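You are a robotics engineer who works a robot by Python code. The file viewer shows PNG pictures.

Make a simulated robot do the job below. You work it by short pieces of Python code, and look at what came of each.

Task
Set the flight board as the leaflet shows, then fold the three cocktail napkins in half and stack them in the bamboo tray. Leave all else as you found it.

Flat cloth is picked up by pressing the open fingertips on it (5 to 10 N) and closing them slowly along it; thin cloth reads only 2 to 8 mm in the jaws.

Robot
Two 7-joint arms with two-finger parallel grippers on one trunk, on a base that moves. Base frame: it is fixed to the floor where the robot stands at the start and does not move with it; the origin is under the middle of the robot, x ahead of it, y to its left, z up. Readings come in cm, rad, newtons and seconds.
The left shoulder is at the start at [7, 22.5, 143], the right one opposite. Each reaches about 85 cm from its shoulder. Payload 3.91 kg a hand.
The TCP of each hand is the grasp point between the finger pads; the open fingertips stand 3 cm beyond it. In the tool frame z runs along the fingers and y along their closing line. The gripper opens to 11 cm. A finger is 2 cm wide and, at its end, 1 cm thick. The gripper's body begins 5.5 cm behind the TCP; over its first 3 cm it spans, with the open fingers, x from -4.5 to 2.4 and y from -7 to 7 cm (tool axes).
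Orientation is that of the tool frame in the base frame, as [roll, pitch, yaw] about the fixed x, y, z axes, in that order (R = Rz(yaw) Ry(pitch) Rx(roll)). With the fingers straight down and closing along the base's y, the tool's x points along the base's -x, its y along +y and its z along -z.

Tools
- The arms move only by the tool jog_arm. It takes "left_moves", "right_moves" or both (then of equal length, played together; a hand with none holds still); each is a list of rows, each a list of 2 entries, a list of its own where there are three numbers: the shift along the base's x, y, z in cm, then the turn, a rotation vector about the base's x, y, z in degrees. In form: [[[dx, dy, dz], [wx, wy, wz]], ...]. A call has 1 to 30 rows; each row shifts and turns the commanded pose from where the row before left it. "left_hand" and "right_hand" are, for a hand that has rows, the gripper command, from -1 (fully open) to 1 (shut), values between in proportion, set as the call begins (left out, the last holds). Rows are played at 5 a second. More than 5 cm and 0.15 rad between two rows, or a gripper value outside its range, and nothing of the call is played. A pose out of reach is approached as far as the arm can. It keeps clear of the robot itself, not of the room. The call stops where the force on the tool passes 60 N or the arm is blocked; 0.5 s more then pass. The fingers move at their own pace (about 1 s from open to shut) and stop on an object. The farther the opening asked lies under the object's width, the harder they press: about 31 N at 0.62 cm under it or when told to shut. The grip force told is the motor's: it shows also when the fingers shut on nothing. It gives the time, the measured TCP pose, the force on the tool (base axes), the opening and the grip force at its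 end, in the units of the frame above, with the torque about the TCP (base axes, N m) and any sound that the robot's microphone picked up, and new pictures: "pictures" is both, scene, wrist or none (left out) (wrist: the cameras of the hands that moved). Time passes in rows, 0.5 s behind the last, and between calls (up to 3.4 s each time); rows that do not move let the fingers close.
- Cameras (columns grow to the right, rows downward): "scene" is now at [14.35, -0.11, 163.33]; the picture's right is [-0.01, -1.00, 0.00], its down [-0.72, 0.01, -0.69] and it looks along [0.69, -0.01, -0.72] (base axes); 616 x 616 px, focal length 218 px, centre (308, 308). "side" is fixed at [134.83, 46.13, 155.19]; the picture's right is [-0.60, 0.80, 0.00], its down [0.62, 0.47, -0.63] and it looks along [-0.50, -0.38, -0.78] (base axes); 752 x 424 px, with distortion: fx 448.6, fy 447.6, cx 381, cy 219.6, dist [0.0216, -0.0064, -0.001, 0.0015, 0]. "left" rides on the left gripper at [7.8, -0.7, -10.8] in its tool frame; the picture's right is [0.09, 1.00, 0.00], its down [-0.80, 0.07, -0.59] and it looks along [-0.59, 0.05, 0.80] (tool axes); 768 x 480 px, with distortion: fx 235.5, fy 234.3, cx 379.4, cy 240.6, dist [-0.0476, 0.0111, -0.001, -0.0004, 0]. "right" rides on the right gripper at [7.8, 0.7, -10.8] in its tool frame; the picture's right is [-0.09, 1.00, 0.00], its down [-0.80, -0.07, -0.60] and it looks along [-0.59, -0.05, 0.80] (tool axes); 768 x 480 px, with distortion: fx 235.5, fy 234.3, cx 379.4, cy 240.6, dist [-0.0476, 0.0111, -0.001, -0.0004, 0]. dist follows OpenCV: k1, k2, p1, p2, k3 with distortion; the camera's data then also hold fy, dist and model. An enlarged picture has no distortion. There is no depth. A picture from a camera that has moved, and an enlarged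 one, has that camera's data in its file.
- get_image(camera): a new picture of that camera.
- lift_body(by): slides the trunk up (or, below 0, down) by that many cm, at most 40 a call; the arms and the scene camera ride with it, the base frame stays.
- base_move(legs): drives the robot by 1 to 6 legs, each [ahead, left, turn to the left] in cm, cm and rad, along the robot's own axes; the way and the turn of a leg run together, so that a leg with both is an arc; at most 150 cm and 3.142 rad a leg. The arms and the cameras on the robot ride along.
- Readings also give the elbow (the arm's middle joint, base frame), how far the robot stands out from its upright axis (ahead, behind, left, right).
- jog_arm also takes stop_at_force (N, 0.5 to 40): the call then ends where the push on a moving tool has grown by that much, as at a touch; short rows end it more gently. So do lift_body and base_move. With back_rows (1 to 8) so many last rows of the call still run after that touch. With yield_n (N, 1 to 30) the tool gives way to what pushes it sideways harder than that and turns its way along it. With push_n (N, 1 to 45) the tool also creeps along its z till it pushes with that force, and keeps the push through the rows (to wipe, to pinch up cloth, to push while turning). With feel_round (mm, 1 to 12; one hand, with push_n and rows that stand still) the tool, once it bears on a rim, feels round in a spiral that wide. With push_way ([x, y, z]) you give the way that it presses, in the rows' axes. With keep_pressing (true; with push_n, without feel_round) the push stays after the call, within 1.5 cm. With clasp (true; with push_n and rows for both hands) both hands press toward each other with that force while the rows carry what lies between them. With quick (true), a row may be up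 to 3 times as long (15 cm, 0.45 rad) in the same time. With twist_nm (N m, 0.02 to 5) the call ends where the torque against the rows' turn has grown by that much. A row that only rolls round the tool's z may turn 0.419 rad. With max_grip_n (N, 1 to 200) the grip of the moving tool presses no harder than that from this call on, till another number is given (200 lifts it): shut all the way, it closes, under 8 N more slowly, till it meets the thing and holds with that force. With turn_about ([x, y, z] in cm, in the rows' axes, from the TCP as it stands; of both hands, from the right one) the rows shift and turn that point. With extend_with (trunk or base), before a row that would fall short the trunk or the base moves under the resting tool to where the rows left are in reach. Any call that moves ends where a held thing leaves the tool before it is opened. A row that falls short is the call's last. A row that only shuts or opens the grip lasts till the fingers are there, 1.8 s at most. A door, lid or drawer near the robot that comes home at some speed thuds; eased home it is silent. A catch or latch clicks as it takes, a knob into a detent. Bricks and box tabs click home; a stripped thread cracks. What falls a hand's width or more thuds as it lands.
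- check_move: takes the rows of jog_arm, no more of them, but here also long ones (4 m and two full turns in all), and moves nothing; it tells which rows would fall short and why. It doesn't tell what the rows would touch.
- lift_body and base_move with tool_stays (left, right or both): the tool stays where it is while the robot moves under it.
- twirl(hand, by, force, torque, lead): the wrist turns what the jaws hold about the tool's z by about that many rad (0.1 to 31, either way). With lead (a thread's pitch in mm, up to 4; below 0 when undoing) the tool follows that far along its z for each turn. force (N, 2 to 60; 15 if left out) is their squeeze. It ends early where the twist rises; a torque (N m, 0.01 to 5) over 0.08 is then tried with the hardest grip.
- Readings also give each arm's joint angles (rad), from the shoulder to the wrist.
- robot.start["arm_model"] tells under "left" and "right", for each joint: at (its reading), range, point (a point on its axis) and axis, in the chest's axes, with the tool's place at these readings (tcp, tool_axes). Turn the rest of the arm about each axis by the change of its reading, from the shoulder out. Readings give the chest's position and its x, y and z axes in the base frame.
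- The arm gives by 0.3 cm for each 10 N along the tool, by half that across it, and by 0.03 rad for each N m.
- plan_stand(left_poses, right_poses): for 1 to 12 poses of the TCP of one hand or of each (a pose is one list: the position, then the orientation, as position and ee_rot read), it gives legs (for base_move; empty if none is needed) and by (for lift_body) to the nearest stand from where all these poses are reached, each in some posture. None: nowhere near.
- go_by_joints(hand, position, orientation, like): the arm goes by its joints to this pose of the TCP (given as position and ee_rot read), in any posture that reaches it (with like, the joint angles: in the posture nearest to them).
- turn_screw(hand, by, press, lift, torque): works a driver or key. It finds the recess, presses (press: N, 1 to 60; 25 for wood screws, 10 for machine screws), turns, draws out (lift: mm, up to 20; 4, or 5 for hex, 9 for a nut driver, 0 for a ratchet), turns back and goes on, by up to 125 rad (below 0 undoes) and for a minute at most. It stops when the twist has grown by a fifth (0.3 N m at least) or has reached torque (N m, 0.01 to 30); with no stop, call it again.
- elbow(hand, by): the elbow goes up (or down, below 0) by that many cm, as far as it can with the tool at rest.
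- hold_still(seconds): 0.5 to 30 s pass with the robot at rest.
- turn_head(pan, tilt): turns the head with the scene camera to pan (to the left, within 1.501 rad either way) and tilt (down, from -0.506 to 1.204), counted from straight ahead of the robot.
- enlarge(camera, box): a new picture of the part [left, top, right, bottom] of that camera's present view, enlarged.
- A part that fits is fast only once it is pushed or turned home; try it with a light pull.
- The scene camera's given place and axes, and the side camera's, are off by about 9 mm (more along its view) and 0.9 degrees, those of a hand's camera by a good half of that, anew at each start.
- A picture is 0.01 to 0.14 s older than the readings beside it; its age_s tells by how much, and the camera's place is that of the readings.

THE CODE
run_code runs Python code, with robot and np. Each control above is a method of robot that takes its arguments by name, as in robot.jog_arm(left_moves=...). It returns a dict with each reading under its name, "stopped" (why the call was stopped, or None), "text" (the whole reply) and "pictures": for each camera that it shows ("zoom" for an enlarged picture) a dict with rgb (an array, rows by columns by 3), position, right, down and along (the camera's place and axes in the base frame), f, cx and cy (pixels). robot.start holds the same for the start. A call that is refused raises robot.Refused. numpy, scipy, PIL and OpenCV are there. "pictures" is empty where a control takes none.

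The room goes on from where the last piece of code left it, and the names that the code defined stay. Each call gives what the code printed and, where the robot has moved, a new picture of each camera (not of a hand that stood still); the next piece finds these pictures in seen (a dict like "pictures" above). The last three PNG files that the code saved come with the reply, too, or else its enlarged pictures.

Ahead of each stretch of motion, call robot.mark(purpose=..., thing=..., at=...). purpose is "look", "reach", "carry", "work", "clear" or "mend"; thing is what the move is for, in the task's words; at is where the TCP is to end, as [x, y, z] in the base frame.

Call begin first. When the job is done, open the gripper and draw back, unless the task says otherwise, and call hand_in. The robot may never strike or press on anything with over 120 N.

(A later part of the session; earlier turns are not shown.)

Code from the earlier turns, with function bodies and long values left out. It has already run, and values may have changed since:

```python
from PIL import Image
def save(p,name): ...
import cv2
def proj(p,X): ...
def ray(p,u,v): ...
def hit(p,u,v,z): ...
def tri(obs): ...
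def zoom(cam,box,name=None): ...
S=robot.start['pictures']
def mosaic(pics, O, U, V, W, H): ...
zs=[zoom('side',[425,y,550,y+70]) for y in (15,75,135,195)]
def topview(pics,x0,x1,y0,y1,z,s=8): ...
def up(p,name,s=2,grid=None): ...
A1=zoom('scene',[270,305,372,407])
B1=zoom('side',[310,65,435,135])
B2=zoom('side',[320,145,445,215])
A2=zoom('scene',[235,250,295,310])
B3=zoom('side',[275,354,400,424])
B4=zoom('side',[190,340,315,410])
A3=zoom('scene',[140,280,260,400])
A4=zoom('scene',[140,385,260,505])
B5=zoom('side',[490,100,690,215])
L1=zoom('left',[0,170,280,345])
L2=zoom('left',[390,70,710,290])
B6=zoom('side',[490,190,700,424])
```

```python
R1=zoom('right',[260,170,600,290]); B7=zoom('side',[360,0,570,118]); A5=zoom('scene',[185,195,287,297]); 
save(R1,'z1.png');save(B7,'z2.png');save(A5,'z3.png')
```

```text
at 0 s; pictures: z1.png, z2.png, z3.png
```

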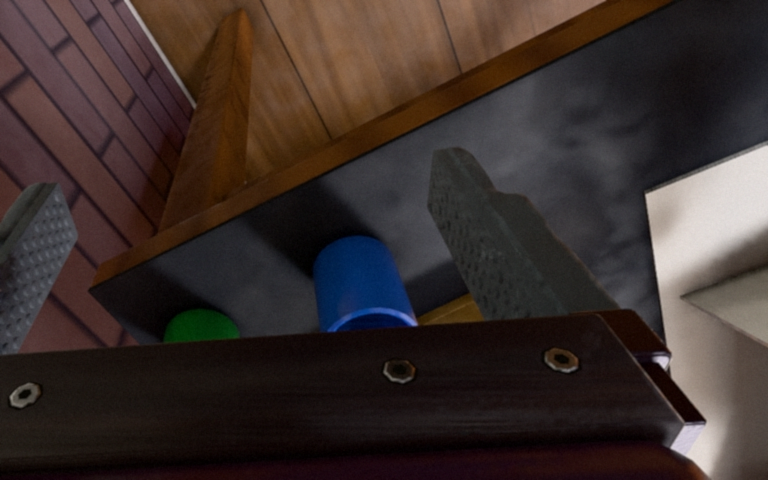

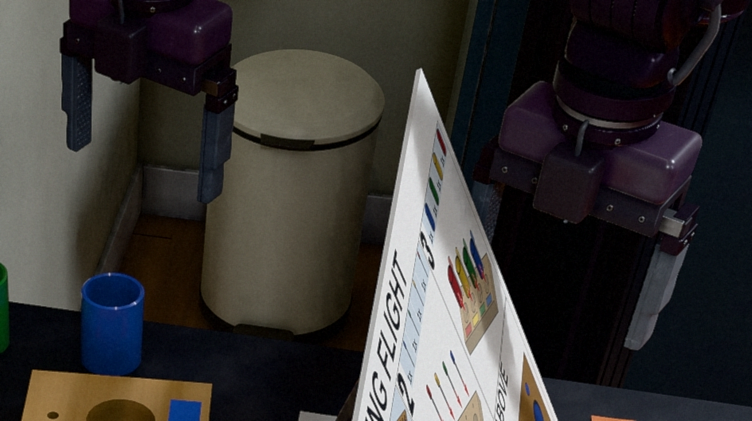

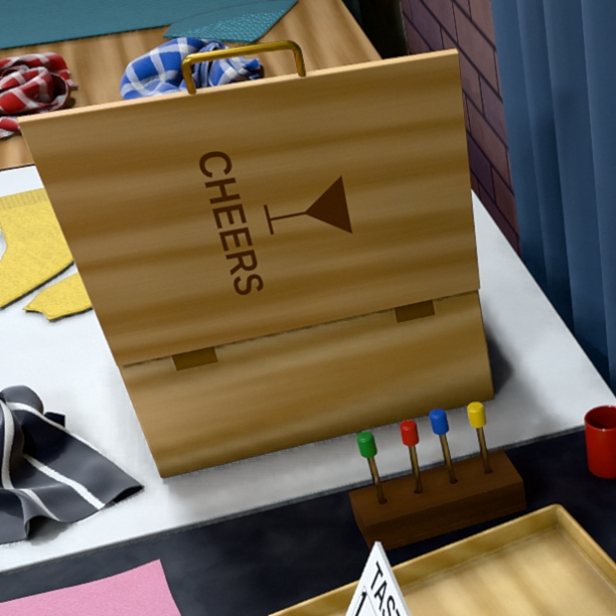

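```python
from scipy.optimize import least_squares
from scipy.spatial.transform import Rotation as Rot
CAL={k:np.zeros(6) for k in ('scene','side','left','right')}
def corr(p,cam,c=None):
    c=CAL[cam] if c is None else c
    M=np.c_[p['right'],p['down'],p['along']]
    u_,s_,vt=np.linalg.svd(M);M=u_@vt
    M2=M@Rot.from_rotvec(c[:3]).as_matrix()
    q=dict(p);q['position']=p['position']+M@c[3:6];q['right'],q['down'],q['along']=M2.T
    return q
sc,sd,lf,rt='scene','side','left','right'
zside=zoom('side',[100,250,420,424])
OBS={
'hole_r':('B',[(sc,A1,181.5,119),(sd,B2,244,245)]),
'hole_y':('B',[(sc,A1,233,188.5),(sd,B2,273.5,94)]),
'hole_b':('B',[(sc,A1,354.5,351),(sd,B1,385,312)]),
'sock_r':('B',[(sc,A1,128,143.5),(sd,B2,375.5,257)]),
'sock_y':('B',[(sc,A1,178,216),(sd,B2,398.5,105)]),
'sock_b':('B',[(sc,A1,295.5,384),(sd,B1,499.5,321)]),
'bd_far_back':('B',[(sc,A1,174.5,69),(sd,B2,165,342)]),
'bd_far_front':('B',[(sc,A1,30,131.5),(sd,B2,532.5,375)]),
'bd_near_back':('B',[(sc,A1,422,394),(sd,B1,351,235.5),(lf,L1,388,302)]),
'bd_near_front':('B',[(sc,A1,256,491),(sd,B1,653.5,258)]),
'cup_y':('C',[(sc,A1,476,303),(sd,B1,205,194)]),
'cup_b':('C',[(sc,A1,417,482),(sd,B1,486,103),(lf,L1,254,224)]),
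'cup_g':('C',[(sd,B1,257,74),(lf,L1,91,292)]),
'cup_r':('C',[(sc,A2,518.5,145),(sd,B4,189,193)]),
'pk_y':(None,[(sc,A2,296,126),(sd,B3,154,131)]),
'pk_b':(None,[(sc,A2,231,137.5),(sd,B3,297,181)]),
'pk_r':(None,[(sc,A2,181,157),(sd,B3,432,182)]),
'pk_g':(None,[(sc,A2,108,176),(sd,B3,610,215)]),
'or_nb':('T',[(sc,A4,552,285),(sd,B5,144.5,61),(lf,L2,90.5,47)]),
'or_nf':('T',[(sc,A4,125.5,484.5),(sd,B5,512.5,116)]),
'or_ff':('T',[(sc,A4,124.5,90),(sd,B5,560,378.5),(lf,L2,600.5,350)]),
'or_fb':('T',[(sd,B5,134.5,305.5),(lf,L2,178,448)]),
'wh_nf':('T',[(sc,A3,116,556.5),(sd,B6,522,64),(lf,L2,578.5,419.5)]),
'wh_ff':('T',[(sc,A3,133,307),(sd,B6,543.5,254)]),
'wh_fb':('T',[(sc,A3,421.5,231),(sd,B6,285.5,190)]),
'pi_nf':('T',[(sc,A3,126.5,269.5),(sd,B6,557.5,298.5)]),
'pi_nb':('T',[(sc,A3,405.5,187),(sd,B6,287.5,246)]),
'tb_nf':('T',[(sc,A4,75,595),(sd,B5,543,86)]),
'tb_nb':('T',[(lf,L1,42.5,129),(rt,R1,88,290)]),
'lf_base':(None,[(sc,A1,176.5,578),(rt,R1,644.5,193),(lf,L1,692,102)]),
'lf_tr':(None,[(sc,A1,85,397),(sd,B7,419,69)]),
'lf_tl':(None,[(sc,A3,554.5,25),(sd,zs[2],0,0)][:1]),
'lf_br':(None,[(sc,A4,561,198),(lf,L2,81,177),(sd,B5,120,93)]),
'lid_tb':(None,[(sc,A5,457,49),(sd,zside,78,289)]),
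'ft_r1':(np.array([40.85,-17.22-5.9,89.35]),[(sd,B7,77,148)]),
'ft_r2':(np.array([40.85,-17.22+5.9,89.35]),[(sd,B7,209,200)]),
'ft_l2':(np.array([41.17,16.43+5.9,91.42]),[(sd,B7,635,347)]),
}
del OBS['lf_tl']
def bundle(OBS,show=True):
    names=[n for n in OBS if not isinstance(OBS[n][0],np.ndarray)]
    X0=[]
    for n in names:
        o=OBS[n][1]
        X0.append(tri([(corr(p,c),u,v) for c,p,u,v in o])[0] if len(o)>1 else hit(corr(o[0][1],o[0][0]),o[0][2],o[0][3],79))
    cams=list(CAL)
    x0=np.r_[np.concatenate([CAL[c] for c in cams]),79,82,85,np.ravel(X0)]
    def res(x,det=False):
        C={c:x[6*i:6*i+6] for i,c in enumerate(cams)};pl=dict(zip('TBC',x[24:27]));P=dict(zip(names,x[27:].reshape(-1,3)))
        r=[];D={}
        for c in cams:
            k=1 if c in(sc,sd) else .55
            r+=list(C[c][:3]/(np.radians(.55)*k))+list(C[c][3:]/(np.array([.45,.45,.7])*k))
        for n,(t,o) in OBS.items():
            X=t if isinstance(t,np.ndarray) else P[n]
            if isinstance(t,str): r.append((X[2]-pl[t])/.06)
            D[n]=[]
            for c,p,u,v in o:
                e=(proj(corr(p,c,C[c]),X)[0]-[u,v]);s=4 if isinstance(t,np.ndarray) else (2 if t in(None,'C') else 1)
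                r+=list(e/s);D[n].append(np.round(e,1).tolist())
        return (C,pl,P,D) if det else np.array(r)
    s=least_squares(res,x0,loss='soft_l1')
    C,pl,P,D=res(s.x,True)
    if show:
        for c in C: print(c,np.round(np.degrees(C[c][:3]),2),np.round(C[c][3:],2))
        print(pl)
        for n in D: print(n,np.round(P.get(n,0),2),D[n])
    return C,pl,P
C,pl,P=bundle(OBS)
```

```text
scene [ 0.27  0.26 -0.46] [ 0.2  -1.03 -0.05]
side [ 0.43  0.5  -0.21] [0.24 0.15 0.8 ]
left [ 0.22 -0.15  0.64] [ 0.01 -0.39  0.47]
right [-0.04  0.15  0.03] [ 0.15  0.07 -0.36]
{'T': np.float64(80.04422360003929), 'B': np.float64(83.02174179084847), 'C': np.float64(86.21153503770437)}
hole_r [82.43  2.16 83.03] [[-0.1, 0.1], [-0.1, 0.0]]
hole_y [75.52 -1.91 83.04] [[0.2, 0.2], [0.0, 0.2]]
hole_b [ 61.64 -10.09  83.01] [[-0.4, 0.1], [-0.2, -0.2]]
sock_r [79.97  6.33 83.01] [[-0.1, -0.1], [-0.0, -0.1]]
sock_y [73.05  2.24 83.01] [[0.3, -0.3], [0.2, -0.0]]
sock_b [59.18 -5.93 83.01] [[-0.1, -0.1], [-0.0, -0.1]]
bd_far_back [87.81  2.87 83.01] [[-0.7, 0.1], [-0.2, -0.2]]
bd_far_front [81.18 14.12 83.03] [[0.0, 0.1], [-0.0, 0.0]]
bd_near_back [ 58.4  -14.43  83.03] [[0.0, -0.3], [-0.0, -0.0], [0.1, -0.3]]
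bd_near_front [51.71 -3.16 83.03] [[1.2, -0.2], [0.6, 0.3]]
cup_y [ 63.34 -18.3   86.23] [[-0.2, 1.2], [-0.4, 0.6]]
cup_b [ 50.72 -12.91  86.2 ] [[0.1, 0.8], [0.1, -0.2], [0.0, 0.9]]
cup_g [ 55.12 -22.17  86.2 ] [[0.2, -0.2], [-0.1, 0.5]]
cup_r [128.4   11.8   86.22] [[0.4, 0.4], [0.1, 0.2]]
pk_y [122.52  23.71  91.53] [[-0.1, 0.1], [-0.1, -0.0]]
pk_b [121.38  27.16  91.56] [[0.7, -0.3], [0.3, 0.1]]
pk_r [119.51  29.66  91.54] [[0.7, -0.3], [0.3, 0.1]]
pk_g [117.63  33.39  91.56] [[-0.1, 0.0], [-0.0, -0.0]]
or_nb [34.28 19.17 80.05] [[-0.0, -0.2], [-0.4, 0.1], [0.2, -0.2]]
or_nf [24.1  42.45 80.06] [[-0.1, 0.1], [-0.2, 0.2]]
or_ff [47.03 52.75 80.06] [[-0.2, 0.1], [0.3, -0.1], [-0.4, -0.0]]
or_fb [57.19 29.45 80.05] [[0.1, 0.1], [-0.2, -0.0]]
wh_nf [52.5  55.83 80.04] [[0.1, 0.2], [-0.4, 0.2], [0.2, 0.3]]
wh_ff [75.92 64.88 80.04] [[-0.1, -0.1], [0.0, -0.1]]
wh_fb [84.88 41.1  80.03] [[-0.4, -0.4], [-0.2, -0.4]]
pi_nf [80.02 67.27 80.09] [[0.0, 1.3], [-0.4, 0.9]]
pi_nb [90.58 44.17 80.04] [[0.0, -0.2], [0.1, -0.1]]
tb_nf [19.23 43.1  80.01] [[-0.0, -0.2], [0.2, -0.7]]
tb_nb [ 51.23 -28.37  80.05] [[0.0, -0.0], [-0.0, 0.0]]
lf_base [47.39  1.87 80.16] [[1.5, -0.5], [0.5, 0.1], [0.5, -0.5]]
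lf_tr [ 45.67   5.75 106.66] [[-0.2, 0.1], [-0.2, -0.1]]
lf_br [39.38 19.52 80.59] [[-1.9, -0.1], [-0.3, -0.2], [-1.1, -0.1]]
lid_tb [135.34  23.19 119.86] [[-0.0, 0.0], [-0.0, -0.0]]
ft_r1 0 [[5.7, 2.0]]
ft_r2 0 [[0.3, 1.0]]
ft_l2 0 [[-0.8, -1.1]]
at 0 s; pictures: 038_zoom.png
```

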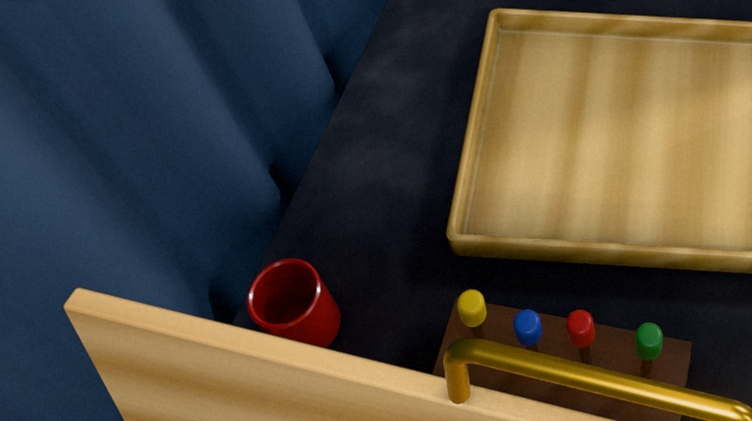

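```python
CAL.update({k:v.copy() for k,v in C.items()})
O_=P['tb_nf'][:2].copy()
d=P['tb_nf'][:2]-P['tb_nb'][:2]; print('depth',np.linalg.norm(d))
ev=d/np.linalg.norm(d); eu=np.array([ev[1],-ev[0]]); TH=np.arctan2(eu[1],eu[0]); print(np.degrees(TH))
def T(X):
    X=np.array(X,float); q=X[:2]-O_; return np.round(np.r_[q@eu,q@ev,X[2:]],2)
def W(u,v,z=None):
    q=O_+u*eu+v*ev
    return q if z is None else np.r_[q,z]
for n in P: print(n,T(P[n]))
def H(c,p,u,v,z): return hit(corr(p,c),u,v,z)
def TR_(*o):
    X,e=tri([(corr(p,c),u,v) for c,p,u,v in o]); return X,e
print('box bottom',T(H(sc,A5,162,477,80)),T(H(sc,A5,494,398,80)))
print('holder top corner',TR_((sc,A2,376,252),(sd,B3,118,119)),TR_((sc,A2,106,333),(sd,B3,718,232)))
print('tray rim',TR_((sc,A2,433,295),(sd,zside,452,238)),TR_((sc,A2,610,482),(sd,zside,493,11)),TR_((sc,A3,431,101),(sd,B6,240,304)))
print('handle',TR_((sc,A5,298,47),(sd,B3,112,255)))
print('table far front',T(H(sc,A3,100,86,80)))
# lid: where the near-front top corner lies, at z=119.9
print('lid front top',T(H(sc,A5,20,118,119.9)))
for z in (88,90,92): print('hinge',z,T(H(sc,A5,123,366,z)),T(H(sc,A5,479,290,z)))
print('back edge',T(H(sd,B4,186,0,80)),T(H(sd,B4,57,270,80)))
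```

```text
depth 78.30093176781328
24.118477192538588
hole_r [ 40.95 -63.19  83.03]
hole_y [ 32.99 -64.08  83.04]
hole_b [ 16.97 -65.88  83.01]
sock_r [ 40.42 -58.38  83.01]
sock_y [ 32.43 -59.28  83.01]
sock_b [ 16.43 -61.07  83.01]
bd_far_back [ 46.16 -64.74  83.01]
bd_far_front [ 44.7  -51.76  83.03]
bd_near_back [ 12.24 -68.51  83.03]
bd_near_front [ 10.74 -55.49  83.03]
cup_y [ 15.17 -74.06  86.23]
cup_b [  5.86 -63.99  86.2 ]
cup_g [  6.09 -74.24  86.2 ]
cup_r [ 86.85 -73.17  86.22]
pk_y [ 86.35 -59.9   91.53]
pk_b [ 86.72 -56.28  91.56]
pk_r [ 86.03 -53.24  91.54]
pk_g [ 85.84 -49.07  91.56]
or_nb [  3.96 -27.99  80.05]
or_nf [ 4.18 -2.59 80.06]
or_ff [29.32 -2.55 80.06]
or_fb [ 29.07 -27.97  80.05]
wh_nf [35.57 -1.98 80.04]
wh_ff [60.64 -3.28 80.04]
wh_fb [ 59.11 -28.65  80.03]
pi_nf [65.36 -2.78 80.09]
pi_nb [ 65.56 -28.18  80.04]
tb_nf [ 0.    0.   80.01]
tb_nb [  0.   -78.3   80.05]
lf_base [  8.85 -49.14  80.16]
lf_tr [  8.87 -44.89 106.66]
lf_br [  8.75 -29.76  80.59]
lid_tb [ 97.84 -65.62 119.86]
box bottom [104.27 -29.78  80.  ] [104.25 -65.72  80.  ]
holder top corner (array([121.35533845,  19.9258796 ,  83.58090091]), [0.01, 0.01]) (array([114.07975114,  34.33050429,  83.41047804]), [0.1, 0.1])
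tray rim (array([118.32242023,  16.40277112,  82.76537549]), [0.01, 0.01]) (array([102.19944055,   5.52581737,  82.93916422]), [0.02, 0.02]) (array([100.12883457,  43.34037595,  82.84852172]), [0.01, 0.01])
handle (array([129.61978799,  35.22532334, 122.0665354 ]), [0.04, 0.04])
table far front [94.45 -0.17 80.  ]
lid front top [ 97.49 -29.87 119.9 ]
hinge 88 [113.63 -29.48  88.  ] [113.71 -67.93  88.  ]
hinge 90 [110.07 -29.71  90.  ] [110.16 -67.14  90.  ]
hinge 92 [106.52 -29.93  92.  ] [106.6  -66.35  92.  ]
back edge [ 79.84 -78.4   80.  ] [ 87.85 -78.37  80.  ]
at 0 s; pictures: none, as the robot has not moved
```

```python
def bright(p,name,g=0.45):
    Image.fromarray((255*(p['rgb']/255.)**g).astype(np.uint8)).save(name)
B8=zoom('side',[470,0,752,160]); bright(B8,'z1.png')
R2=zoom('right',[180,0,640,260]); bright(R2,'z2.png',0.7)
L3=zoom('left',[130,0,480,130]); bright(L3,'z3.png',0.6)
```

```text
at 0 s; pictures: z1.png, z2.png, z3.png
```

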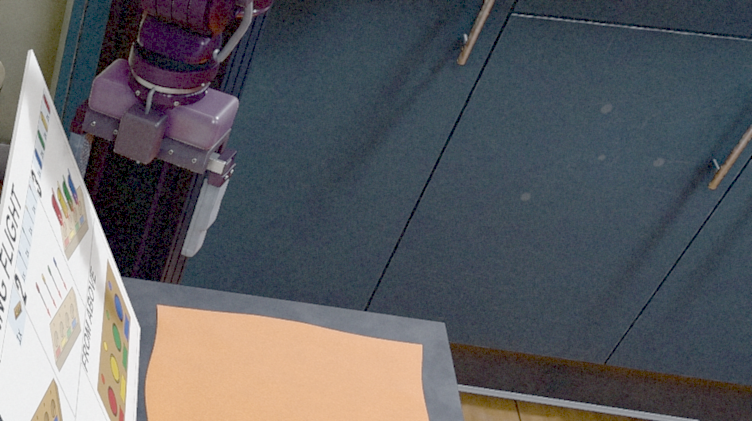

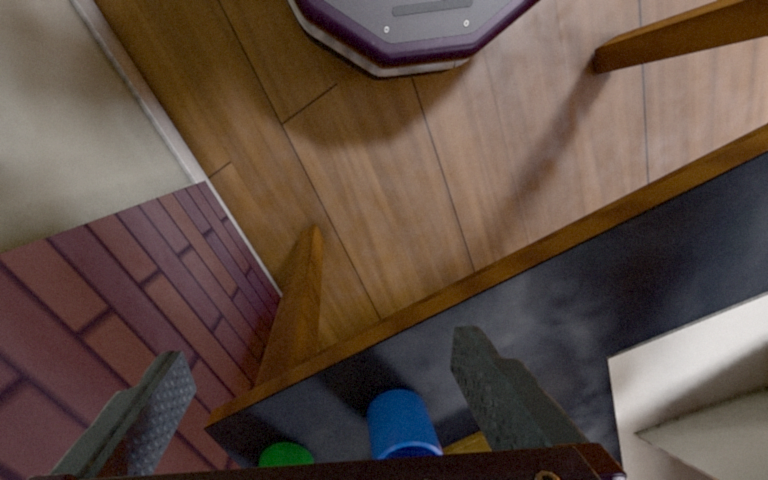

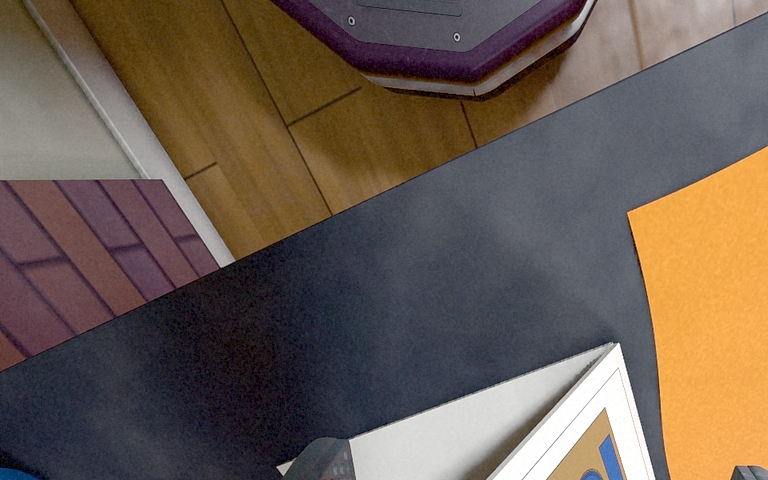

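```python
print('wall floor',T(H(rt,R2,208,180,0)),T(H(rt,R2,95,0,0)),T(H(rt,R2,282,290,0)))
X,e=TR_((rt,R2,208,180),(lf,L3,183,178));print('?',T(X),e)
X,e=TR_((rt,R2,192,183),(lf,L3,162,180));print('baseboard top',T(X),e)
X,e=TR_((rt,R2,283,123),(lf,L3,288,125));print('floor pt',T(X),e)
print('leg nf',T(H(rt,R2,594,72,0)),T(H(rt,R2,594,50,0)),'leg nb',T(H(rt,R2,316,224,0)),T(H(rt,R2,325,240,0)))
X,e=TR_((rt,R2,387,29),(lf,L3,351,21));print('screw',X,e)
X,e=TR_((rt,R2,466,23),(lf,L3,457,37));print('screw',X,e)
X,e=TR_((rt,R2,378,77),(lf,L3,378,87));print('base edge',X,e)
print('cupboard',T(H(sd,B8,460,388,0)),T(H(sd,B8,698,420,0)))
for (u,v) in [(181,280),(266,20),(83,195),(140,280),(160,280)]:
    q=corr(B8,sd);d=ray(q,u,v)
    print((u,v),[np.round(q['position']+d*(x-q['position'][0])/d[0],1).tolist() for x in (10,0,-10,-20)])
print('robot in table frame',T([0,0,0]))
print('apron',T(H(sc,A4,98,600,80)))
```

```text
wall floor [-18.13 -89.83   0.  ] [-51.32 -89.29   0.  ] [ 12.23 -89.12   0.  ]
? [-18.72 -89.57  -0.17] [0.65, 0.65]
baseboard top [-20.05 -93.71  -1.23] [0.5, 0.5]
floor pt [-18.83 -68.27  -0.56] [0.39, 0.39]
leg nf [ 5.8  -7.68  0.  ] [ 2.25 -7.27  0.  ] leg nb [  2.45 -72.35   0.  ] [  6.81 -72.23   0.  ]
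screw [21.14946195 -7.15177572 25.78433397] [0.29, 0.29]
screw [21.41564632  4.5427891  25.18392905] [0.32, 0.32]
base edge [25.50585123 -7.51390638 15.4354401 ] [0.31, 0.31]
cupboard [-93.62  48.06   0.  ] [-94.66  91.45   0.  ]
(181, 280) [[10.0, 14.5, 66.6], [0.0, 12.0, 59.5], [-10.0, 9.4, 52.5], [-20.0, 6.9, 45.4]]
(266, 20) [[10.0, 14.4, 98.2], [0.0, 11.9, 93.7], [-10.0, 9.3, 89.2], [-20.0, 6.8, 84.7]]
(83, 195) [[10.0, -0.2, 72.5], [0.0, -3.9, 65.9], [-10.0, -7.6, 59.3], [-20.0, -11.3, 52.7]]
(140, 280) [[10.0, 9.6, 64.4], [0.0, 6.7, 57.1], [-10.0, 3.8, 49.9], [-20.0, 0.9, 42.6]]
(160, 280) [[10.0, 12.0, 65.5], [0.0, 9.3, 58.3], [-10.0, 6.6, 51.2], [-20.0, 3.8, 44.0]]
robot in table frame [-35.16 -31.48   0.  ]
apron [-0.78 -1.17 80.  ]
at 0 s; pictures: none, as the robot has not moved
```

```python
def tmap(pics,u0,u1,v0,v1,z,s=5,step=10):
    # picture: u to the right reversed?  seen from the front: +u to the left, -v up
    O=W(u1,v0,z);U=W(u0,v0,z)-O;V=W(u1,v1,z)-O
    im=mosaic(pics,O,U,V,int((u1-u0)*s),int((v1-v0)*s)).copy()
    if step:
      for u in np.arange(np.ceil(u0/step)*step,u1+.01,step):
        c=int((u1-u)*s);cv2.line(im,(c,0),(c,im.shape[0]),(0,255,255),1);cv2.putText(im,'%g'%u,(c+2,12),0,0.45,(255,255,0),1)
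      for v in np.arange(np.ceil(v0/step)*step,v1+.01,step):
        r=int((v-v0)*s);cv2.line(im,(0,r),(im.shape[1],r),(0,255,255),1);cv2.putText(im,'%g'%v,(2,r-2),0,0.45,(255,255,0),1)
    return im
ims=[tmap([corr(S[c],c)],-110,160,-100,140,0,2,20) for c in (sc,sd,lf)]
Image.fromarray(np.hstack(ims)).save('z1.png')
AM=robot.start['arm_model']
def fk(hand,q):
    m=AM[hand];R=np.eye(3);t=np.zeros(3);pts=[];axs=[]
    for i in range(7):
        a=np.array(m['axis'][i]);a=a/np.linalg.norm(a);p=np.array(m['point'][i])
        pts.append(R@p+t);axs.append(R@a)
        Ri=Rot.from_rotvec(a*(q[i]-m['at'][i])).as_matrix()
        t=R@(p-Ri@p)+t;R=R@Ri
    return R@np.array(m['tcp'])+t,R@np.array(m['tool_axes']).T,np.array(pts),np.array(axs)
print(np.round(fk('left',np.zeros(7))[2],2),np.round(fk('left',np.zeros(7))[3],2),fk('left',np.zeros(7))[:2])
r=robot.check_move(left_moves=[[[-10,10,20],[0,0,0]],[[0,30,0],[0,0,60]]]);print(r)
r=robot.plan_stand(left_poses=[list(W(86,-60,92))+[np.pi,0,np.pi-1.15],list(W(17,-66,92))+[np.pi,0,np.pi-1.15]]);print(r)
```

```text
[[ 6.640e+00  1.550e+01  4.000e-02]
 [ 6.640e+00  2.250e+01  4.000e-02]
 [ 6.660e+00  2.251e+01 -8.960e+00]
 [ 8.710e+00  2.251e+01 -2.996e+01]
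 [ 6.770e+00  2.250e+01 -5.847e+01]
 [ 6.790e+00  2.251e+01 -6.597e+01]
 [ 6.800e+00  2.250e+01 -7.147e+01]] [[ 0. -1.  0.]
 [ 1.  0.  0.]
 [-0.  0.  1.]
 [-0. -1. -0.]
 [ 1. -0.  0.]
 [-0. -1. -0.]
 [-0.  0.  1.]] (array([  6.83250225,  22.50399096, -84.9696839 ]), array([[-1.00000089e+00,  1.45211891e-04,  2.33209511e-03],
       [ 1.46464536e-04,  1.00000304e+00, -6.57432972e-06],
       [-2.33417126e-03, -3.01570579e-06, -9.99998666e-01]]))
{'stopped': None, 'text': "left hand would fall short: row 1, 2 (row 1: the arm would meet the robot's body; short by 20.7 cm and 0.0 rad; another posture of the arm reaches the last pose; with extend_with the robot looks for a place from which the rows are in reach)", 'left hand would fall short': "row 1, 2 (row 1: the arm would meet the robot's body; short by 20.7 cm and 0.0 rad; another posture of the arm reaches the last pose; with extend_with the robot looks for a place from which the rows are in reach)", 'pictures': {}}
{'stopped': None, 'text': 'legs: None\nby: None', 'legs': None, 'by': None, 'pictures': {}}
at 0 s; pictures: scene, side, z1.png
```

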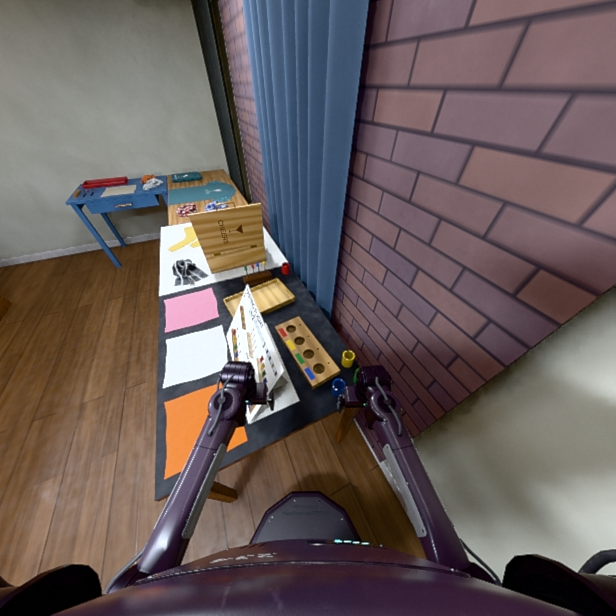

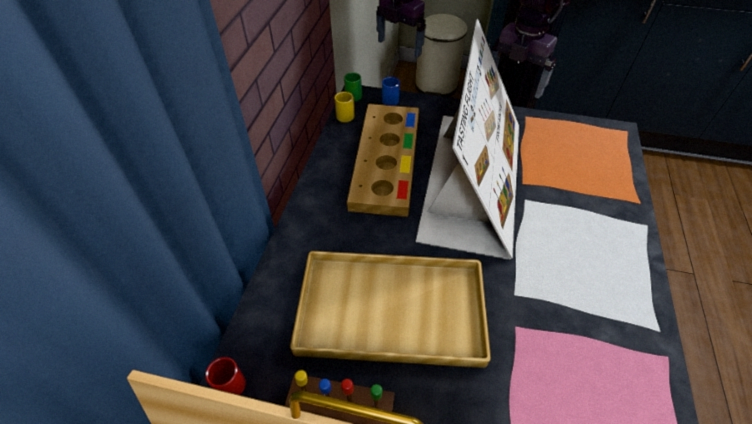

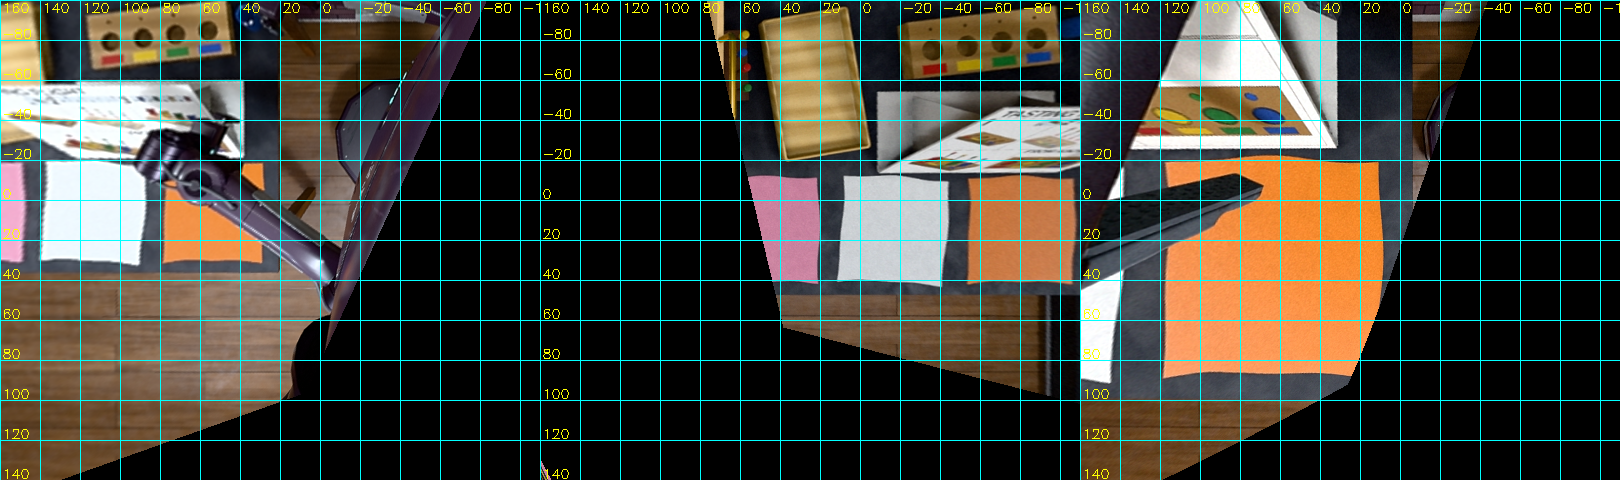

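```python
# compact arm model (chest frame)
def rotm(a,t):
    x,y,z=a;c,s=np.cos(t),np.sin(t);C=1-c
    return np.array([[c+x*x*C,x*y*C-z*s,x*z*C+y*s],[y*x*C+z*s,c+y*y*C,y*z*C-x*s],[z*x*C-y*s,z*y*C+x*s,c+z*z*C]])
M0={}
for h in('left','right'):
    t,R,pts,axs=fk(h,np.zeros(7));M0[h]=(t,R,pts,axs/np.linalg.norm(axs,axis=1)[:,None],np.array(AM[h]['range']))
def FK(h,q):
    t0,R0,P0,A0,_=M0[h];R=np.eye(3);t=np.zeros(3);pts=np.zeros((7,3));axs=np.zeros((7,3))
    for i in range(7):
        pts[i]=R@P0[i]+t;axs[i]=R@A0[i];Ri=rotm(A0[i],q[i]);t=R@(P0[i]-Ri@P0[i])+t;R=R@Ri
    return R@t0+t,R@R0,pts,axs
def rv(R):
    w=np.array([R[2,1]-R[1,2],R[0,2]-R[2,0],R[1,0]-R[0,1]])/2;s=np.linalg.norm(w);c=(np.trace(R)-1)/2
    if s<1e-9: return w if c>0 else Rot.from_matrix(R).as_rotvec()
    return w/s*np.arctan2(s,c)
def jac(h,q):
    t,R,pts,axs=FK(h,q);return t,R,np.vstack([np.cross(axs,t-pts).T/30,axs.T]),pts
def IK(h,q,tp,tR,n=40):
    lim=M0[h][4];q=np.array(q,float)
    for i in range(n):
        t,R,J,_=jac(h,q);e=np.r_[(tp-t)/30,rv(tR@R.T)]
        if np.abs(e).max()<2e-4: break
        free=np.ones(7,bool)
        for k in range(3):
            Jf=J*free;dq=Jf.T@np.linalg.solve(Jf@Jf.T+1e-3*np.eye(6),e)
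            bad=((q+dq<lim[:,0])&(q<=lim[:,0]+1e-6))|((q+dq>lim[:,1])&(q>=lim[:,1]-1e-6))
            if not (bad&free).any(): break
            free&=~bad
        m=np.abs(dq).max(); dq*=min(1,.25/m) if m>0 else 1
        q=np.clip(q+dq,lim[:,0],lim[:,1])
    t,R,J,_=jac(h,q);e=np.r_[(tp-t),30*rv(tR@R.T)]
    return q,np.abs(e).max()
def Rz(a): return rotm((0,0,1),a)
def toolR(yaw,tilt=0):
    # yaw: direction in which the hand 'faces' (camera behind it); tilt: fingers lean that way
    return Rz(yaw)@rotm((0,1,0),-tilt)@np.diag([-1.,1,-1])
# obstacles in table frame
def d_plate(X,o,a,b):
    X=np.atleast_2d(X)-o;s=np.clip(X@a/(a@a),0,1);t=np.clip(X@b/(b@b),0,1)
    return np.linalg.norm(X-s[:,None]*a-t[:,None]*b,axis=1)
LEAF=(np.array([8.8,-29.8,80.]),np.array([42.3,0,0]),np.array([0,-15.1,26.7]))
LID=(np.array([104.3,-29.8,93.]),np.array([0,-36,0.]),np.array([-7.4,0,30]))
def spheres(h,q):
    t,R,p,a=FK(h,q);S_=[]
    for s in np.linspace(.2,1,6): S_.append(np.r_[p[1]+(p[3]-p[1])*s,5.0])
    for s in np.linspace(.1,.9,9): S_.append(np.r_[p[3]+(p[4]-p[3])*s,4.0])
    S_.append(np.r_[p[4],5.3]);S_.append(np.r_[p[5]+a[5]*1.5,4.6]);S_.append(np.r_[p[5]-a[5]*1.5,4.6]);S_.append(np.r_[p[6],4.2])
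    for y in(-5,0,5):
        for z in(-7.5,-10.5): S_.append(np.r_[t+R@[0,y,z],3.2])
    S_.append(np.r_[t+R@[8.5,0,-12],3.4]);S_.append(np.r_[t+R@[-2.5,0,-7.5],2.5])
    return np.array(S_)
def clear(h,q,st):
    S_=spheres(h,q);X=S_[:,:3]@Rz(st[2]).T+[st[0],st[1],st[3]]
    return (d_plate(X,*LEAF)-S_[:,3]).min(),(d_plate(X,*LID)-S_[:,3]).min(),(X[:,1]-S_[:,3]+np.where(X[:,0]>42,79,89)).min()
def tochest(st,p,R):
    Q=Rz(st[2]);return Q.T@(np.array(p,float)-[st[0],st[1],st[3]]),Q.T@R
def family(h,q,tp,tR,step=.12,n=14):
    out=[q]
    for sg in(1,-1):
        qq=q.copy();prev=None
        for i in range(n):
            J=jac(h,qq)[2];nv=np.linalg.svd(J)[2][-1]
            if prev is None: nv=nv*sg*np.sign(nv[2])
            elif nv@prev<0: nv=-nv
            prev=nv;q2,e=IK(h,np.clip(qq+step*nv,M0[h][4][:,0],M0[h][4][:,1]),tp,tR,10)
            if e>.05 or np.abs(q2-qq).max()<.02: break
            qq=q2;out=out+[qq] if sg==1 else [qq]+out
    return out
def solve(h,st,p,yaw,tilt):
    tp,tR=tochest(st,p,toolR(yaw,tilt));q=np.array(AM[h]['at']);t0,R0,_,_=FK(h,q);w=rv(tR@R0.T)
    for s in np.linspace(.1,1,10):
        q,e=IK(h,q,t0+(tp-t0)*s,Rot.from_rotvec(w*s).as_matrix()@R0,10 if s<1 else 60)
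    return q,e,tp,tR
np.set_printoptions(precision=2,suppress=True,linewidth=170)
rad=np.radians
def report(h,st,tg):
    for n,p,yaw,tilt in tg:
        q,e,tp,tR=solve(h,st,p,rad(yaw),rad(tilt));el=FK(h,q)[2][3]@Rz(st[2]).T+[st[0],st[1],st[3]]
        s=''
        if e<.1:
            F=family(h,q,tp,tR);cl=[min(clear(h,f,st)) for f in F];k=int(np.argmax(cl));s='best %.1f %s'%(cl[k],F[k])
        print('%-7s e=%.1f'%(n,e),q,'elb',np.round(el),'clr',np.round(clear(h,q,st),1),s)
for h,st in [('right',(57,3,rad(-60),136)),('right',(57,3,rad(-45),136)),('left',(42,3,rad(-125),136))]:
    print(h,st)
    report(h,st,[('pk_y',(86.35,-59.9,92.3),-70,0),('pk_g',(85.8,-49,92.3),-70,0),('hole_r',(41,-63.2,92.3),-100,0),('hole_y',(33,-64,92.3),-110,0),('hole_g',(25,-65,92.3),-115,0),('hole_b',(17,-65.9,92.3),-120,0),('cup_r',(86.9,-73.2,86.3),-70,25),('sock_r',(40.4,-58.4,87),-100,0)])
```

```text
right (57, 3, np.float64(-1.0471975511965976), 136)
pk_y    e=2.9 [ 1.03 -0.23 -0.13  0.28  0.   -1.32  0.43] elb [ 60. -33. 123.] clr [16.9  8.7 16.1] 
pk_g    e=0.0 [ 0.67 -0.27 -0.31  0.81  0.23 -1.53  0.36] elb [ 58. -26. 115.] clr [16.2  7.9 24.4] best 7.9 [ 0.67 -0.27 -0.31  0.81  0.23 -1.53  0.36]
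hole_r  e=0.0 [ 0.34  0.2   0.44  1.29  0.21 -1.69  0.02] elb [ 41. -27. 109.] clr [-0.8 50.8 11. ] best 1.2 [ 0.56  0.24  0.25  0.98  1.41 -1.64 -1.04]
hole_y  e=0.0 [ 0.35  0.27  0.58  1.22  0.23 -1.67  0.01] elb [ 39. -29. 110.] clr [-0.4 52.8 19.9] best 2.4 [ 0.61  0.3   0.47  0.89  1.38 -1.52 -1.06]
hole_g  e=0.0 [ 0.4   0.39  0.71  1.06  0.21 -1.62 -0.04] elb [ 36. -31. 112.] clr [ 0.6 53.8 18.7] best 5.2 [ 0.74  0.41  0.74  0.7   1.27 -1.32 -1.1 ]
hole_b  e=0.0 [ 0.49  0.56  0.79  0.8   0.19 -1.53 -0.08] elb [ 33. -34. 115.] clr [ 2.8 54.6 17.4] best 10.4 [ 0.93  0.66  0.96  0.29  1.09 -1.04 -1.02]
cup_r   e=7.8 [ 1.08 -0.16 -0.33  0.03 -0.   -0.7   0.48] elb [ 59. -35. 124.] clr [14.5 13.9 10.2] 
sock_r  e=0.0 [ 0.19  0.11  0.49  1.37  0.2  -1.59 -0.  ] elb [ 41. -22. 107.] clr [-3.3 52.2 16.5] best -2.6 [ 0.43  0.08  0.46  1.12  1.35 -1.44 -1.1 ]
right (57, 3, np.float64(-0.7853981633974483), 136)
pk_y    e=0.0 [ 0.81 -0.01  0.02  0.66  0.2  -1.47  0.24] elb [ 62. -34. 117.] clr [13.8  7.2 13.7] best 7.3 [ 1.04  0.14 -0.24  0.3  -0.85 -1.2   1.25]
pk_g    e=0.0 [ 0.45 -0.05 -0.17  1.2   0.28 -1.66  0.33] elb [ 58. -27. 110.] clr [13.6  7.8 24.5] best 7.9 [ 0.56 -0.03  0.06  1.05 -0.98 -1.64  1.38]
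hole_r  e=0.0 [ 0.16  0.23  0.81  1.45  0.24 -1.73 -0.11] elb [ 44. -28. 108.] clr [-1.5 47.4 10.8] best -0.6 [ 0.23  0.42  0.48  1.2   1.4  -1.82 -1.02]
hole_y  e=0.0 [ 0.17  0.32  0.96  1.34  0.26 -1.7  -0.12] elb [ 42. -29. 109.] clr [-0.9 48.1 19.7] best 0.8 [ 0.31  0.49  0.71  1.03  1.47 -1.71 -1.16]
hole_g  e=0.0 [ 0.19  0.45  1.1   1.16  0.25 -1.65 -0.18] elb [ 40. -32. 111.] clr [-0.  48.8 18.5] best 4.0 [ 0.48  0.59  1.03  0.81  1.35 -1.42 -1.25]
hole_b  e=0.0 [ 0.22  0.65  1.22  0.87  0.23 -1.55 -0.22] elb [ 36. -36. 114.] clr [ 2.3 49.5 17.4] best 10.0 [ 0.63  0.87  1.33  0.41  1.16 -1.08 -1.2 ]
cup_r   e=2.9 [ 1.06  0.1  -0.17  0.03  0.   -0.68  0.47] elb [ 63. -39. 123.] clr [16.3 11.5  6.1] 
sock_r  e=0.0 [ 0.06  0.09  0.87  1.51  0.22 -1.62 -0.13] elb [ 45. -23. 106.] clr [-3.  47.4 16.5] best -2.8 [ 0.09  0.11  1.04  1.47 -0.61 -1.62  0.53]
left (42, 3, np.float64(-2.181661564992912), 136)
pk_y    e=0.0 [ 0.23  0.51  1.11  1.06  0.16 -1.62 -0.37] elb [ 66. -30. 112.] clr [16.5  7.3 13.5] best 7.3 [ 0.43  0.61  1.    0.81  1.08 -1.49 -1.22]
pk_g    e=0.0 [ 0.03  0.23  1.26  1.51  0.21 -1.74 -0.52] elb [ 63. -22. 107.] clr [18.6  7.9 24.3] best 7.9 [ 0.    0.27  1.16  1.47  0.58 -1.75 -0.79]
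hole_r  e=0.0 [ 0.41  0.12  0.24  1.24  0.15 -1.67  0.02] elb [ 52. -29. 110.] clr [-0.5 38.1 10.9] best 1.6 [ 0.63  0.09  0.11  0.93  1.34 -1.58 -1.05]
hole_y  e=0.0 [ 0.57  0.08  0.12  1.03  0.11 -1.61  0.01] elb [ 49. -32. 112.] clr [ 0.9 39.1 19.9] best 4.4 [ 0.82 -0.05  0.23  0.68  1.2  -1.35 -1.05]
hole_g  e=0.0 [ 0.82  0.02  0.03  0.65  0.08 -1.47  0.05] elb [ 44. -35. 117.] clr [ 4.  40.1 18.7] best 9.2 [ 1.17 -0.05  0.39  0.07  0.84 -1.06 -0.7 ]
hole_b  e=2.4 [ 1.18 -0.05 -0.02  0.03 -0.   -1.21  0.14] elb [ 39. -38. 127.] clr [ 8.3 41.3 19.4] 
cup_r   e=0.0 [ 0.53  0.77  1.01  0.28  0.02 -0.75 -0.26] elb [ 68. -37. 119.] clr [17.4 10.   3.9] best 3.9 [ 0.67  0.83  1.19  0.11  0.25 -0.64 -0.61]
sock_r  e=0.0 [ 0.27  0.06  0.21  1.3   0.16 -1.58  0.05] elb [ 53. -25. 108.] clr [-3.  38.2 16.5] best -2.1 [ 0.5  -0.05  0.26  1.05  1.29 -1.39 -1.06]
at 0 s; pictures: none, as the robot has not moved
```

```python
def rep2(h,uv,hd,tg,zs_=(128,132,136,140,144)):
    for n,p,yaw,tilt in tg:
        s=''
        for z in zs_:
            st=(uv[0],uv[1],rad(hd),z)
            q,e,tp,tR=solve(h,st,p,rad(yaw),rad(tilt))
            s+='  z%d: '%z+('  --  %4.1f     '%e if e>.1 else 'q4 %.2f clr %4.1f'%(q[3],min(clear(h,q,st))))
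        print('%-7s'%n,s)
tg=[('pk_y',(86.35,-59.9,92.3),-65,0),('pk_b',(86.7,-56.3,92.3),-65,0),('pk_g',(85.8,-49,92.3),-65,0),('hole_r',(41,-63.2,92.3),-100,0),('hole_y',(33,-64,92.3),-110,0),('hole_g',(25,-65,92.3),-115,0),('hole_b',(17,-65.9,92.3),-120,0),('cup_r',(86.9,-73.2,86.3),-60,30),('cup_r',(86.9,-73.2,86.3),-60,15)]
for uv,hd in [((55,4.5),-45),((55,5),-35),((55,3),-55)]:
    print('right',uv,hd);rep2('right',uv,hd,tg,(120,128,132,136,140,144))
for uv,hd in [((40,4.5),-135),((39,3),-120)]:
    print('left',uv,hd);rep2('left',uv,hd,tg,(120,128,132,136,140,144))
```

```text
right (55, 4.5) -45
pk_y      z120: q4 0.85 clr  7.3  z128: q4 0.70 clr  7.3  z132: q4 0.56 clr  7.3  z136: q4 0.28 clr  7.3  z140:   --   1.2       z144:   --   2.6     
pk_b      z120: q4 1.03 clr  7.0  z128: q4 0.90 clr  7.0  z132: q4 0.79 clr  7.0  z136: q4 0.65 clr  7.0  z140: q4 0.40 clr  7.0  z144:   --   1.0     
pk_g      z120:   --   0.2       z128: q4 1.24 clr  7.9  z132: q4 1.17 clr  7.9  z136: q4 1.06 clr  7.9  z140: q4 0.94 clr  7.9  z144: q4 0.77 clr  7.9
hole_r    z120:   --   2.1       z128: q4 1.55 clr -3.0  z132: q4 1.48 clr -3.3  z136: q4 1.39 clr -1.3  z140: q4 1.28 clr  0.8  z144: q4 1.16 clr  3.0
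hole_y    z120:   --   1.5       z128: q4 1.46 clr -3.7  z132: q4 1.38 clr -2.3  z136: q4 1.30 clr -0.7  z140: q4 1.19 clr  1.4  z144: q4 1.05 clr  3.6
hole_g    z120:   --   0.6       z128: q4 1.29 clr -3.3  z132: q4 1.22 clr -2.1  z136: q4 1.12 clr  0.2  z140: q4 1.00 clr  2.7  z144: q4 0.85 clr  5.3
hole_b    z120: q4 1.18 clr -3.6  z128: q4 1.05 clr -2.8  z132: q4 0.96 clr -0.3  z136: q4 0.85 clr  2.5  z140: q4 0.68 clr  5.5  z144: q4 0.42 clr  9.1
cup_r     z120: q4 0.57 clr  3.3  z128:   --   0.9       z132:   --   2.4       z136:   --   3.7       z140:   --   5.4       z144:   --   6.8     
cup_r     z120:   --   2.1       z128:   --   4.1       z132:   --   5.4       z136:   --   6.4       z140:   --   8.0       z144:   --   8.9     
right (55, 5) -35
pk_y      z120: q4 1.10 clr  7.2  z128: q4 0.98 clr  7.2  z132: q4 0.89 clr  7.2  z136: q4 0.76 clr  7.2  z140: q4 0.57 clr  7.2  z144:   --   0.1     
pk_b      z120: q4 1.24 clr  6.9  z128: q4 1.13 clr  6.9  z132: q4 1.05 clr  6.9  z136: q4 0.94 clr  6.9  z140: q4 0.80 clr  6.9  z144: q4 0.59 clr  6.9
pk_g      z120:   --   1.4       z128: q4 1.43 clr  7.9  z132: q4 1.36 clr  7.9  z136: q4 1.26 clr  7.8  z140: q4 1.15 clr  7.8  z144: q4 1.01 clr  7.8
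hole_r    z120:   --   2.3       z128: q4 1.58 clr -3.2  z132: q4 1.51 clr -3.4  z136: q4 1.42 clr -1.4  z140: q4 1.32 clr  0.7  z144: q4 1.20 clr  2.8
hole_y    z120:   --   1.7       z128: q4 1.46 clr -3.9  z132: q4 1.39 clr -2.8  z136: q4 1.30 clr -0.8  z140: q4 1.19 clr  1.5  z144: q4 1.06 clr  3.7
hole_g    z120:   --   0.3       z128: q4 1.27 clr -3.2  z132: q4 1.19 clr -1.7  z136: q4 1.09 clr  0.5  z140: q4 0.97 clr  3.0  z144: q4 0.81 clr  5.8
hole_b    z120: q4 1.12 clr -3.3  z128: q4 0.98 clr -2.0  z132: q4 0.89 clr  0.4  z136: q4 0.77 clr  3.3  z140: q4 0.58 clr  6.6  z144: q4 0.13 clr 10.4
cup_r     z120: q4 0.88 clr  3.3  z128: q4 0.61 clr  3.3  z132: q4 0.31 clr  3.4  z136:   --   1.4       z140:   --   3.2       z144:   --   4.8     
cup_r     z120: q4 0.42 clr  1.8  z128:   --   1.5       z132:   --   2.8       z136:   --   4.2       z140:   --   5.8       z144:   --   7.3     
right (55, 3) -55
pk_y      z120: q4 0.54 clr  7.3  z128: q4 0.12 clr  7.5  z132:   --   1.1       z136:   --   2.4       z140:   --   3.5       z144:   --   5.0     
pk_b      z120: q4 0.79 clr  7.0  z128: q4 0.61 clr  7.0  z132: q4 0.44 clr  7.0  z136:   --   0.5       z140:   --   2.0       z144:   --   3.3     
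pk_g      z120: q4 1.17 clr  7.4  z128: q4 1.06 clr  7.9  z132: q4 0.97 clr  7.9  z136: q4 0.85 clr  7.9  z140: q4 0.69 clr  7.9  z144: q4 0.42 clr  7.9
hole_r    z120:   --   2.0       z128: q4 1.52 clr -3.2  z132: q4 1.45 clr -3.1  z136: q4 1.36 clr -1.1  z140: q4 1.25 clr  1.0  z144: q4 1.12 clr  3.1
hole_y    z120:   --   1.5       z128: q4 1.45 clr -3.4  z132: q4 1.38 clr -2.5  z136: q4 1.29 clr -0.7  z140: q4 1.18 clr  1.3  z144: q4 1.05 clr  3.6
hole_g    z120:   --   0.6       z128: q4 1.32 clr -3.7  z132: q4 1.24 clr -2.3  z136: q4 1.15 clr -0.0  z140: q4 1.03 clr  2.5  z144: q4 0.87 clr  5.0
hole_b    z120: q4 1.22 clr -3.9  z128: q4 1.11 clr -3.0  z132: q4 1.02 clr -0.7  z136: q4 0.91 clr  2.0  z140: q4 0.76 clr  4.7  z144: q4 0.54 clr  7.9
cup_r     z120:   --   0.9       z128:   --   3.2       z132:   --   4.5       z136:   --   5.9       z140:   --   7.4       z144:   --   9.1     
cup_r     z120:   --   4.5       z128:   --   6.4       z132:   --   7.5       z136:   --   8.8       z140:   --  10.0       z144:   --  11.5     
left (40, 4.5) -135
pk_y      z120: q4 1.20 clr  7.3  z128: q4 1.08 clr  7.5  z132: q4 0.99 clr  7.5  z136: q4 0.88 clr  7.5  z140: q4 0.73 clr  7.5  z144: q4 0.49 clr  7.4
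pk_b      z120: q4 1.34 clr  7.0  z128: q4 1.23 clr  7.1  z132: q4 1.15 clr  7.1  z136: q4 1.05 clr  7.1  z140: q4 0.92 clr  7.1  z144: q4 0.75 clr  7.1
pk_g      z120:   --   2.1       z128: q4 1.52 clr  8.0  z132: q4 1.45 clr  8.0  z136: q4 1.36 clr  8.0  z140: q4 1.26 clr  8.0  z144: q4 1.13 clr  8.0
hole_r    z120:   --   1.9       z128: q4 1.50 clr -3.1  z132: q4 1.43 clr -3.0  z136: q4 1.35 clr -1.1  z140: q4 1.24 clr  1.0  z144: q4 1.11 clr  3.2
hole_y    z120:   --   0.9       z128: q4 1.36 clr -3.8  z132: q4 1.29 clr -2.2  z136: q4 1.19 clr -0.1  z140: q4 1.08 clr  2.0  z144: q4 0.93 clr  4.3
hole_g    z120: q4 1.24 clr -3.9  z128: q4 1.13 clr -2.6  z132: q4 1.05 clr -0.8  z136: q4 0.94 clr  1.6  z140: q4 0.79 clr  4.3  z144: q4 0.58 clr  7.2
hole_b    z120: q4 0.91 clr -3.6  z128: q4 0.77 clr -0.1  z132: q4 0.65 clr  2.8  z136: q4 0.44 clr  6.2  z140:   --   0.7       z144:   --   2.3     
cup_r     z120: q4 0.96 clr  3.3  z128: q4 0.73 clr  3.4  z132: q4 0.52 clr  3.3  z136:   --   0.7       z140:   --   2.2       z144:   --   4.0     
cup_r     z120: q4 0.58 clr  1.8  z128:   --   0.9       z132:   --   2.7       z136:   --   3.4       z140:   --   4.1       z144:   --   5.8     
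left (39, 3) -120
pk_y      z120: q4 1.24 clr  7.2  z128: q4 1.13 clr  7.4  z132: q4 1.04 clr  7.4  z136: q4 0.93 clr  7.4  z140: q4 0.79 clr  7.3  z144: q4 0.57 clr  7.3
pk_b      z120:   --   0.4       z128: q4 1.28 clr  7.1  z132: q4 1.20 clr  7.1  z136: q4 1.11 clr  7.1  z140: q4 0.98 clr  7.1  z144: q4 0.82 clr  7.0
pk_g      z120:   --   2.3       z128: q4 1.58 clr  8.0  z132: q4 1.51 clr  8.0  z136: q4 1.42 clr  8.0  z140: q4 1.32 clr  8.0  z144: q4 1.20 clr  8.0
hole_r    z120:   --   1.0       z128: q4 1.36 clr -3.3  z132: q4 1.29 clr -2.3  z136: q4 1.20 clr -0.3  z140: q4 1.08 clr  1.8  z144: q4 0.93 clr  4.1
hole_y    z120: q4 1.28 clr -3.5  z128: q4 1.18 clr -3.3  z132: q4 1.10 clr -1.2  z136: q4 0.99 clr  1.2  z140: q4 0.85 clr  3.5  z144: q4 0.66 clr  6.1
hole_g    z120: q4 1.00 clr -3.6  z128: q4 0.87 clr -0.9  z132: q4 0.76 clr  1.5  z136: q4 0.61 clr  4.3  z140: q4 0.30 clr  8.1  z144:   --   1.3     
hole_b    z120: q4 0.49 clr -0.2  z128:   --   0.4       z132:   --   1.4       z136:   --   2.7       z140:   --   3.8       z144:   --   5.3     
cup_r     z120: q4 0.97 clr  3.3  z128: q4 0.74 clr  3.3  z132: q4 0.54 clr  3.3  z136:   --   0.6       z140:   --   2.5       z144:   --   4.8     
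cup_r     z120: q4 0.61 clr  1.8  z128:   --   0.3       z132:   --   2.8       z136:   --   4.8       z140:   --   6.8       z144:   --   8.2
at 0 s; pictures: none, as the robot has not moved
```

```python
last=robot.start
def pose_t(r=None):
    r=r or last;x,y,h=r['robot x, y, heading'];q=T([x,y]);return np.array([q[0],q[1],h-TH])
def legs_to(wps,start=None):
    p=pose_t() if start is None else np.array(start,float);L=[]
    for u,v,hd in wps:
        th=rad(hd)-p[2];d=Rz(-p[2])[:2,:2]@(np.array([u,v])-p[:2])
        if abs(th)>1e-6:
            Vm=np.array([[np.sin(th),-(1-np.cos(th))],[1-np.cos(th),np.sin(th)]])/th;d=np.linalg.solve(Vm,d)
        L.append([round(float(d[0]),2),round(float(d[1]),2),round(float(th),4)]);p=np.array([u,v,rad(hd)])
    return L
def brief(r):
    global last
    last=r
    print('t',r['time'],'stopped',r['stopped'],'| base',np.round(pose_t(r)[:2],1),round(float(np.degrees(pose_t(r)[2])),1),'chest z',r['chest position'][2])
    for h in('left','right'):
        print(' ',h,T(r[h+'_position']),'rot',np.array(r[h+'_ee_rot']),'F',r[h+'_contact_force'],'w',r[h+'_width'],'g',r[h+'_grip_force'],'q',np.array(r[h+'_joint angles']),'elb',T(r[h+'_elbow']))
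    for k in r:
        if k not in robot.start and k!='arm_model': print('  +',k,r[k])
print(pose_t())
L=legs_to([(-43,-24,-24.1),(-37,25,-28),(20,38,-35),(36,26,-35)]);print(L)
robot.mark(purpose='reach',thing='picks for the flight board',at=list(map(float,W(86.7,-56.3,92.3))))
r=robot.base_move(legs=L);brief(r);print(r['text'])
r=robot.turn_head(pan=-0.6,tilt=0.95);last=r
```

```text
[-35.09 -31.44  -0.42]
[[-10.26, 3.55, 0.0013], [-16.13, 46.67, -0.0681], [41.83, 40.89, -0.1222], [19.99, -0.65, 0.0]]
t 8.8 stopped None | base [36.4 26.2] -34.9 chest z 143.02
  left [79.39 15.85 94.41] rot [-3.14 -0.01  2.96] F [0.8, 0.4, 0.4] w 11.01 g 0.1 q [-0.11  0.03 -0.21  1.76  0.12 -1.64  0.09] elb [ 53.92  41.71 113.  ]
  right [ 59.84 -11.54  92.36] rot [-3.14 -0.    2.95] F [-0.7, 0.6, -0.1] w 11.01 g 0.0 q [-0.13  0.03 -0.18  1.72  0.12 -1.58  0.06] elb [ 27.23   4.36 113.  ]
time: 8.8
left_position: [85.21, 90.0, 94.41]
left_ee_rot: [-3.14, -0.005, 2.955]
left_contact_force: [0.8, 0.4, 0.4]
left_torque: [-0.02, 0.1, 0.09]
left_width: 11.01
left_grip_force: 0.1
left_joint angles: [-0.113, 0.031, -0.206, 1.759, 0.119, -1.644, 0.093]
left_elbow: [51.4, 103.2, 113.0]
right_position: [78.56, 57.02, 92.36]
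right_ee_rot: [-3.141, -0.002, 2.953]
right_contact_force: [-0.7, 0.6, -0.1]
right_torque: [-0.12, -0.12, 0.06]
right_width: 11.01
right_grip_force: 0.0
right_joint angles: [-0.131, 0.026, -0.182, 1.717, 0.122, -1.583, 0.061]
right_elbow: [42.3, 58.2, 113.0]
trunk travel left (down, up): [-92.5, 1.5]
robot x, y, heading: [41.8, 81.87, -0.189]
stands out: [46.0, 26.0, 28.0, 28.0]
chest position: [42.09, 81.54, 143.02]
chest axes: [[0.9821, -0.1881, -0.0032], [0.1881, 0.9822, -0.0001], [0.0032, -0.0005, 1.0]]
head pan, tilt: [-0.012, 0.803]
at 10 s; pictures: scene, right, left, side
```

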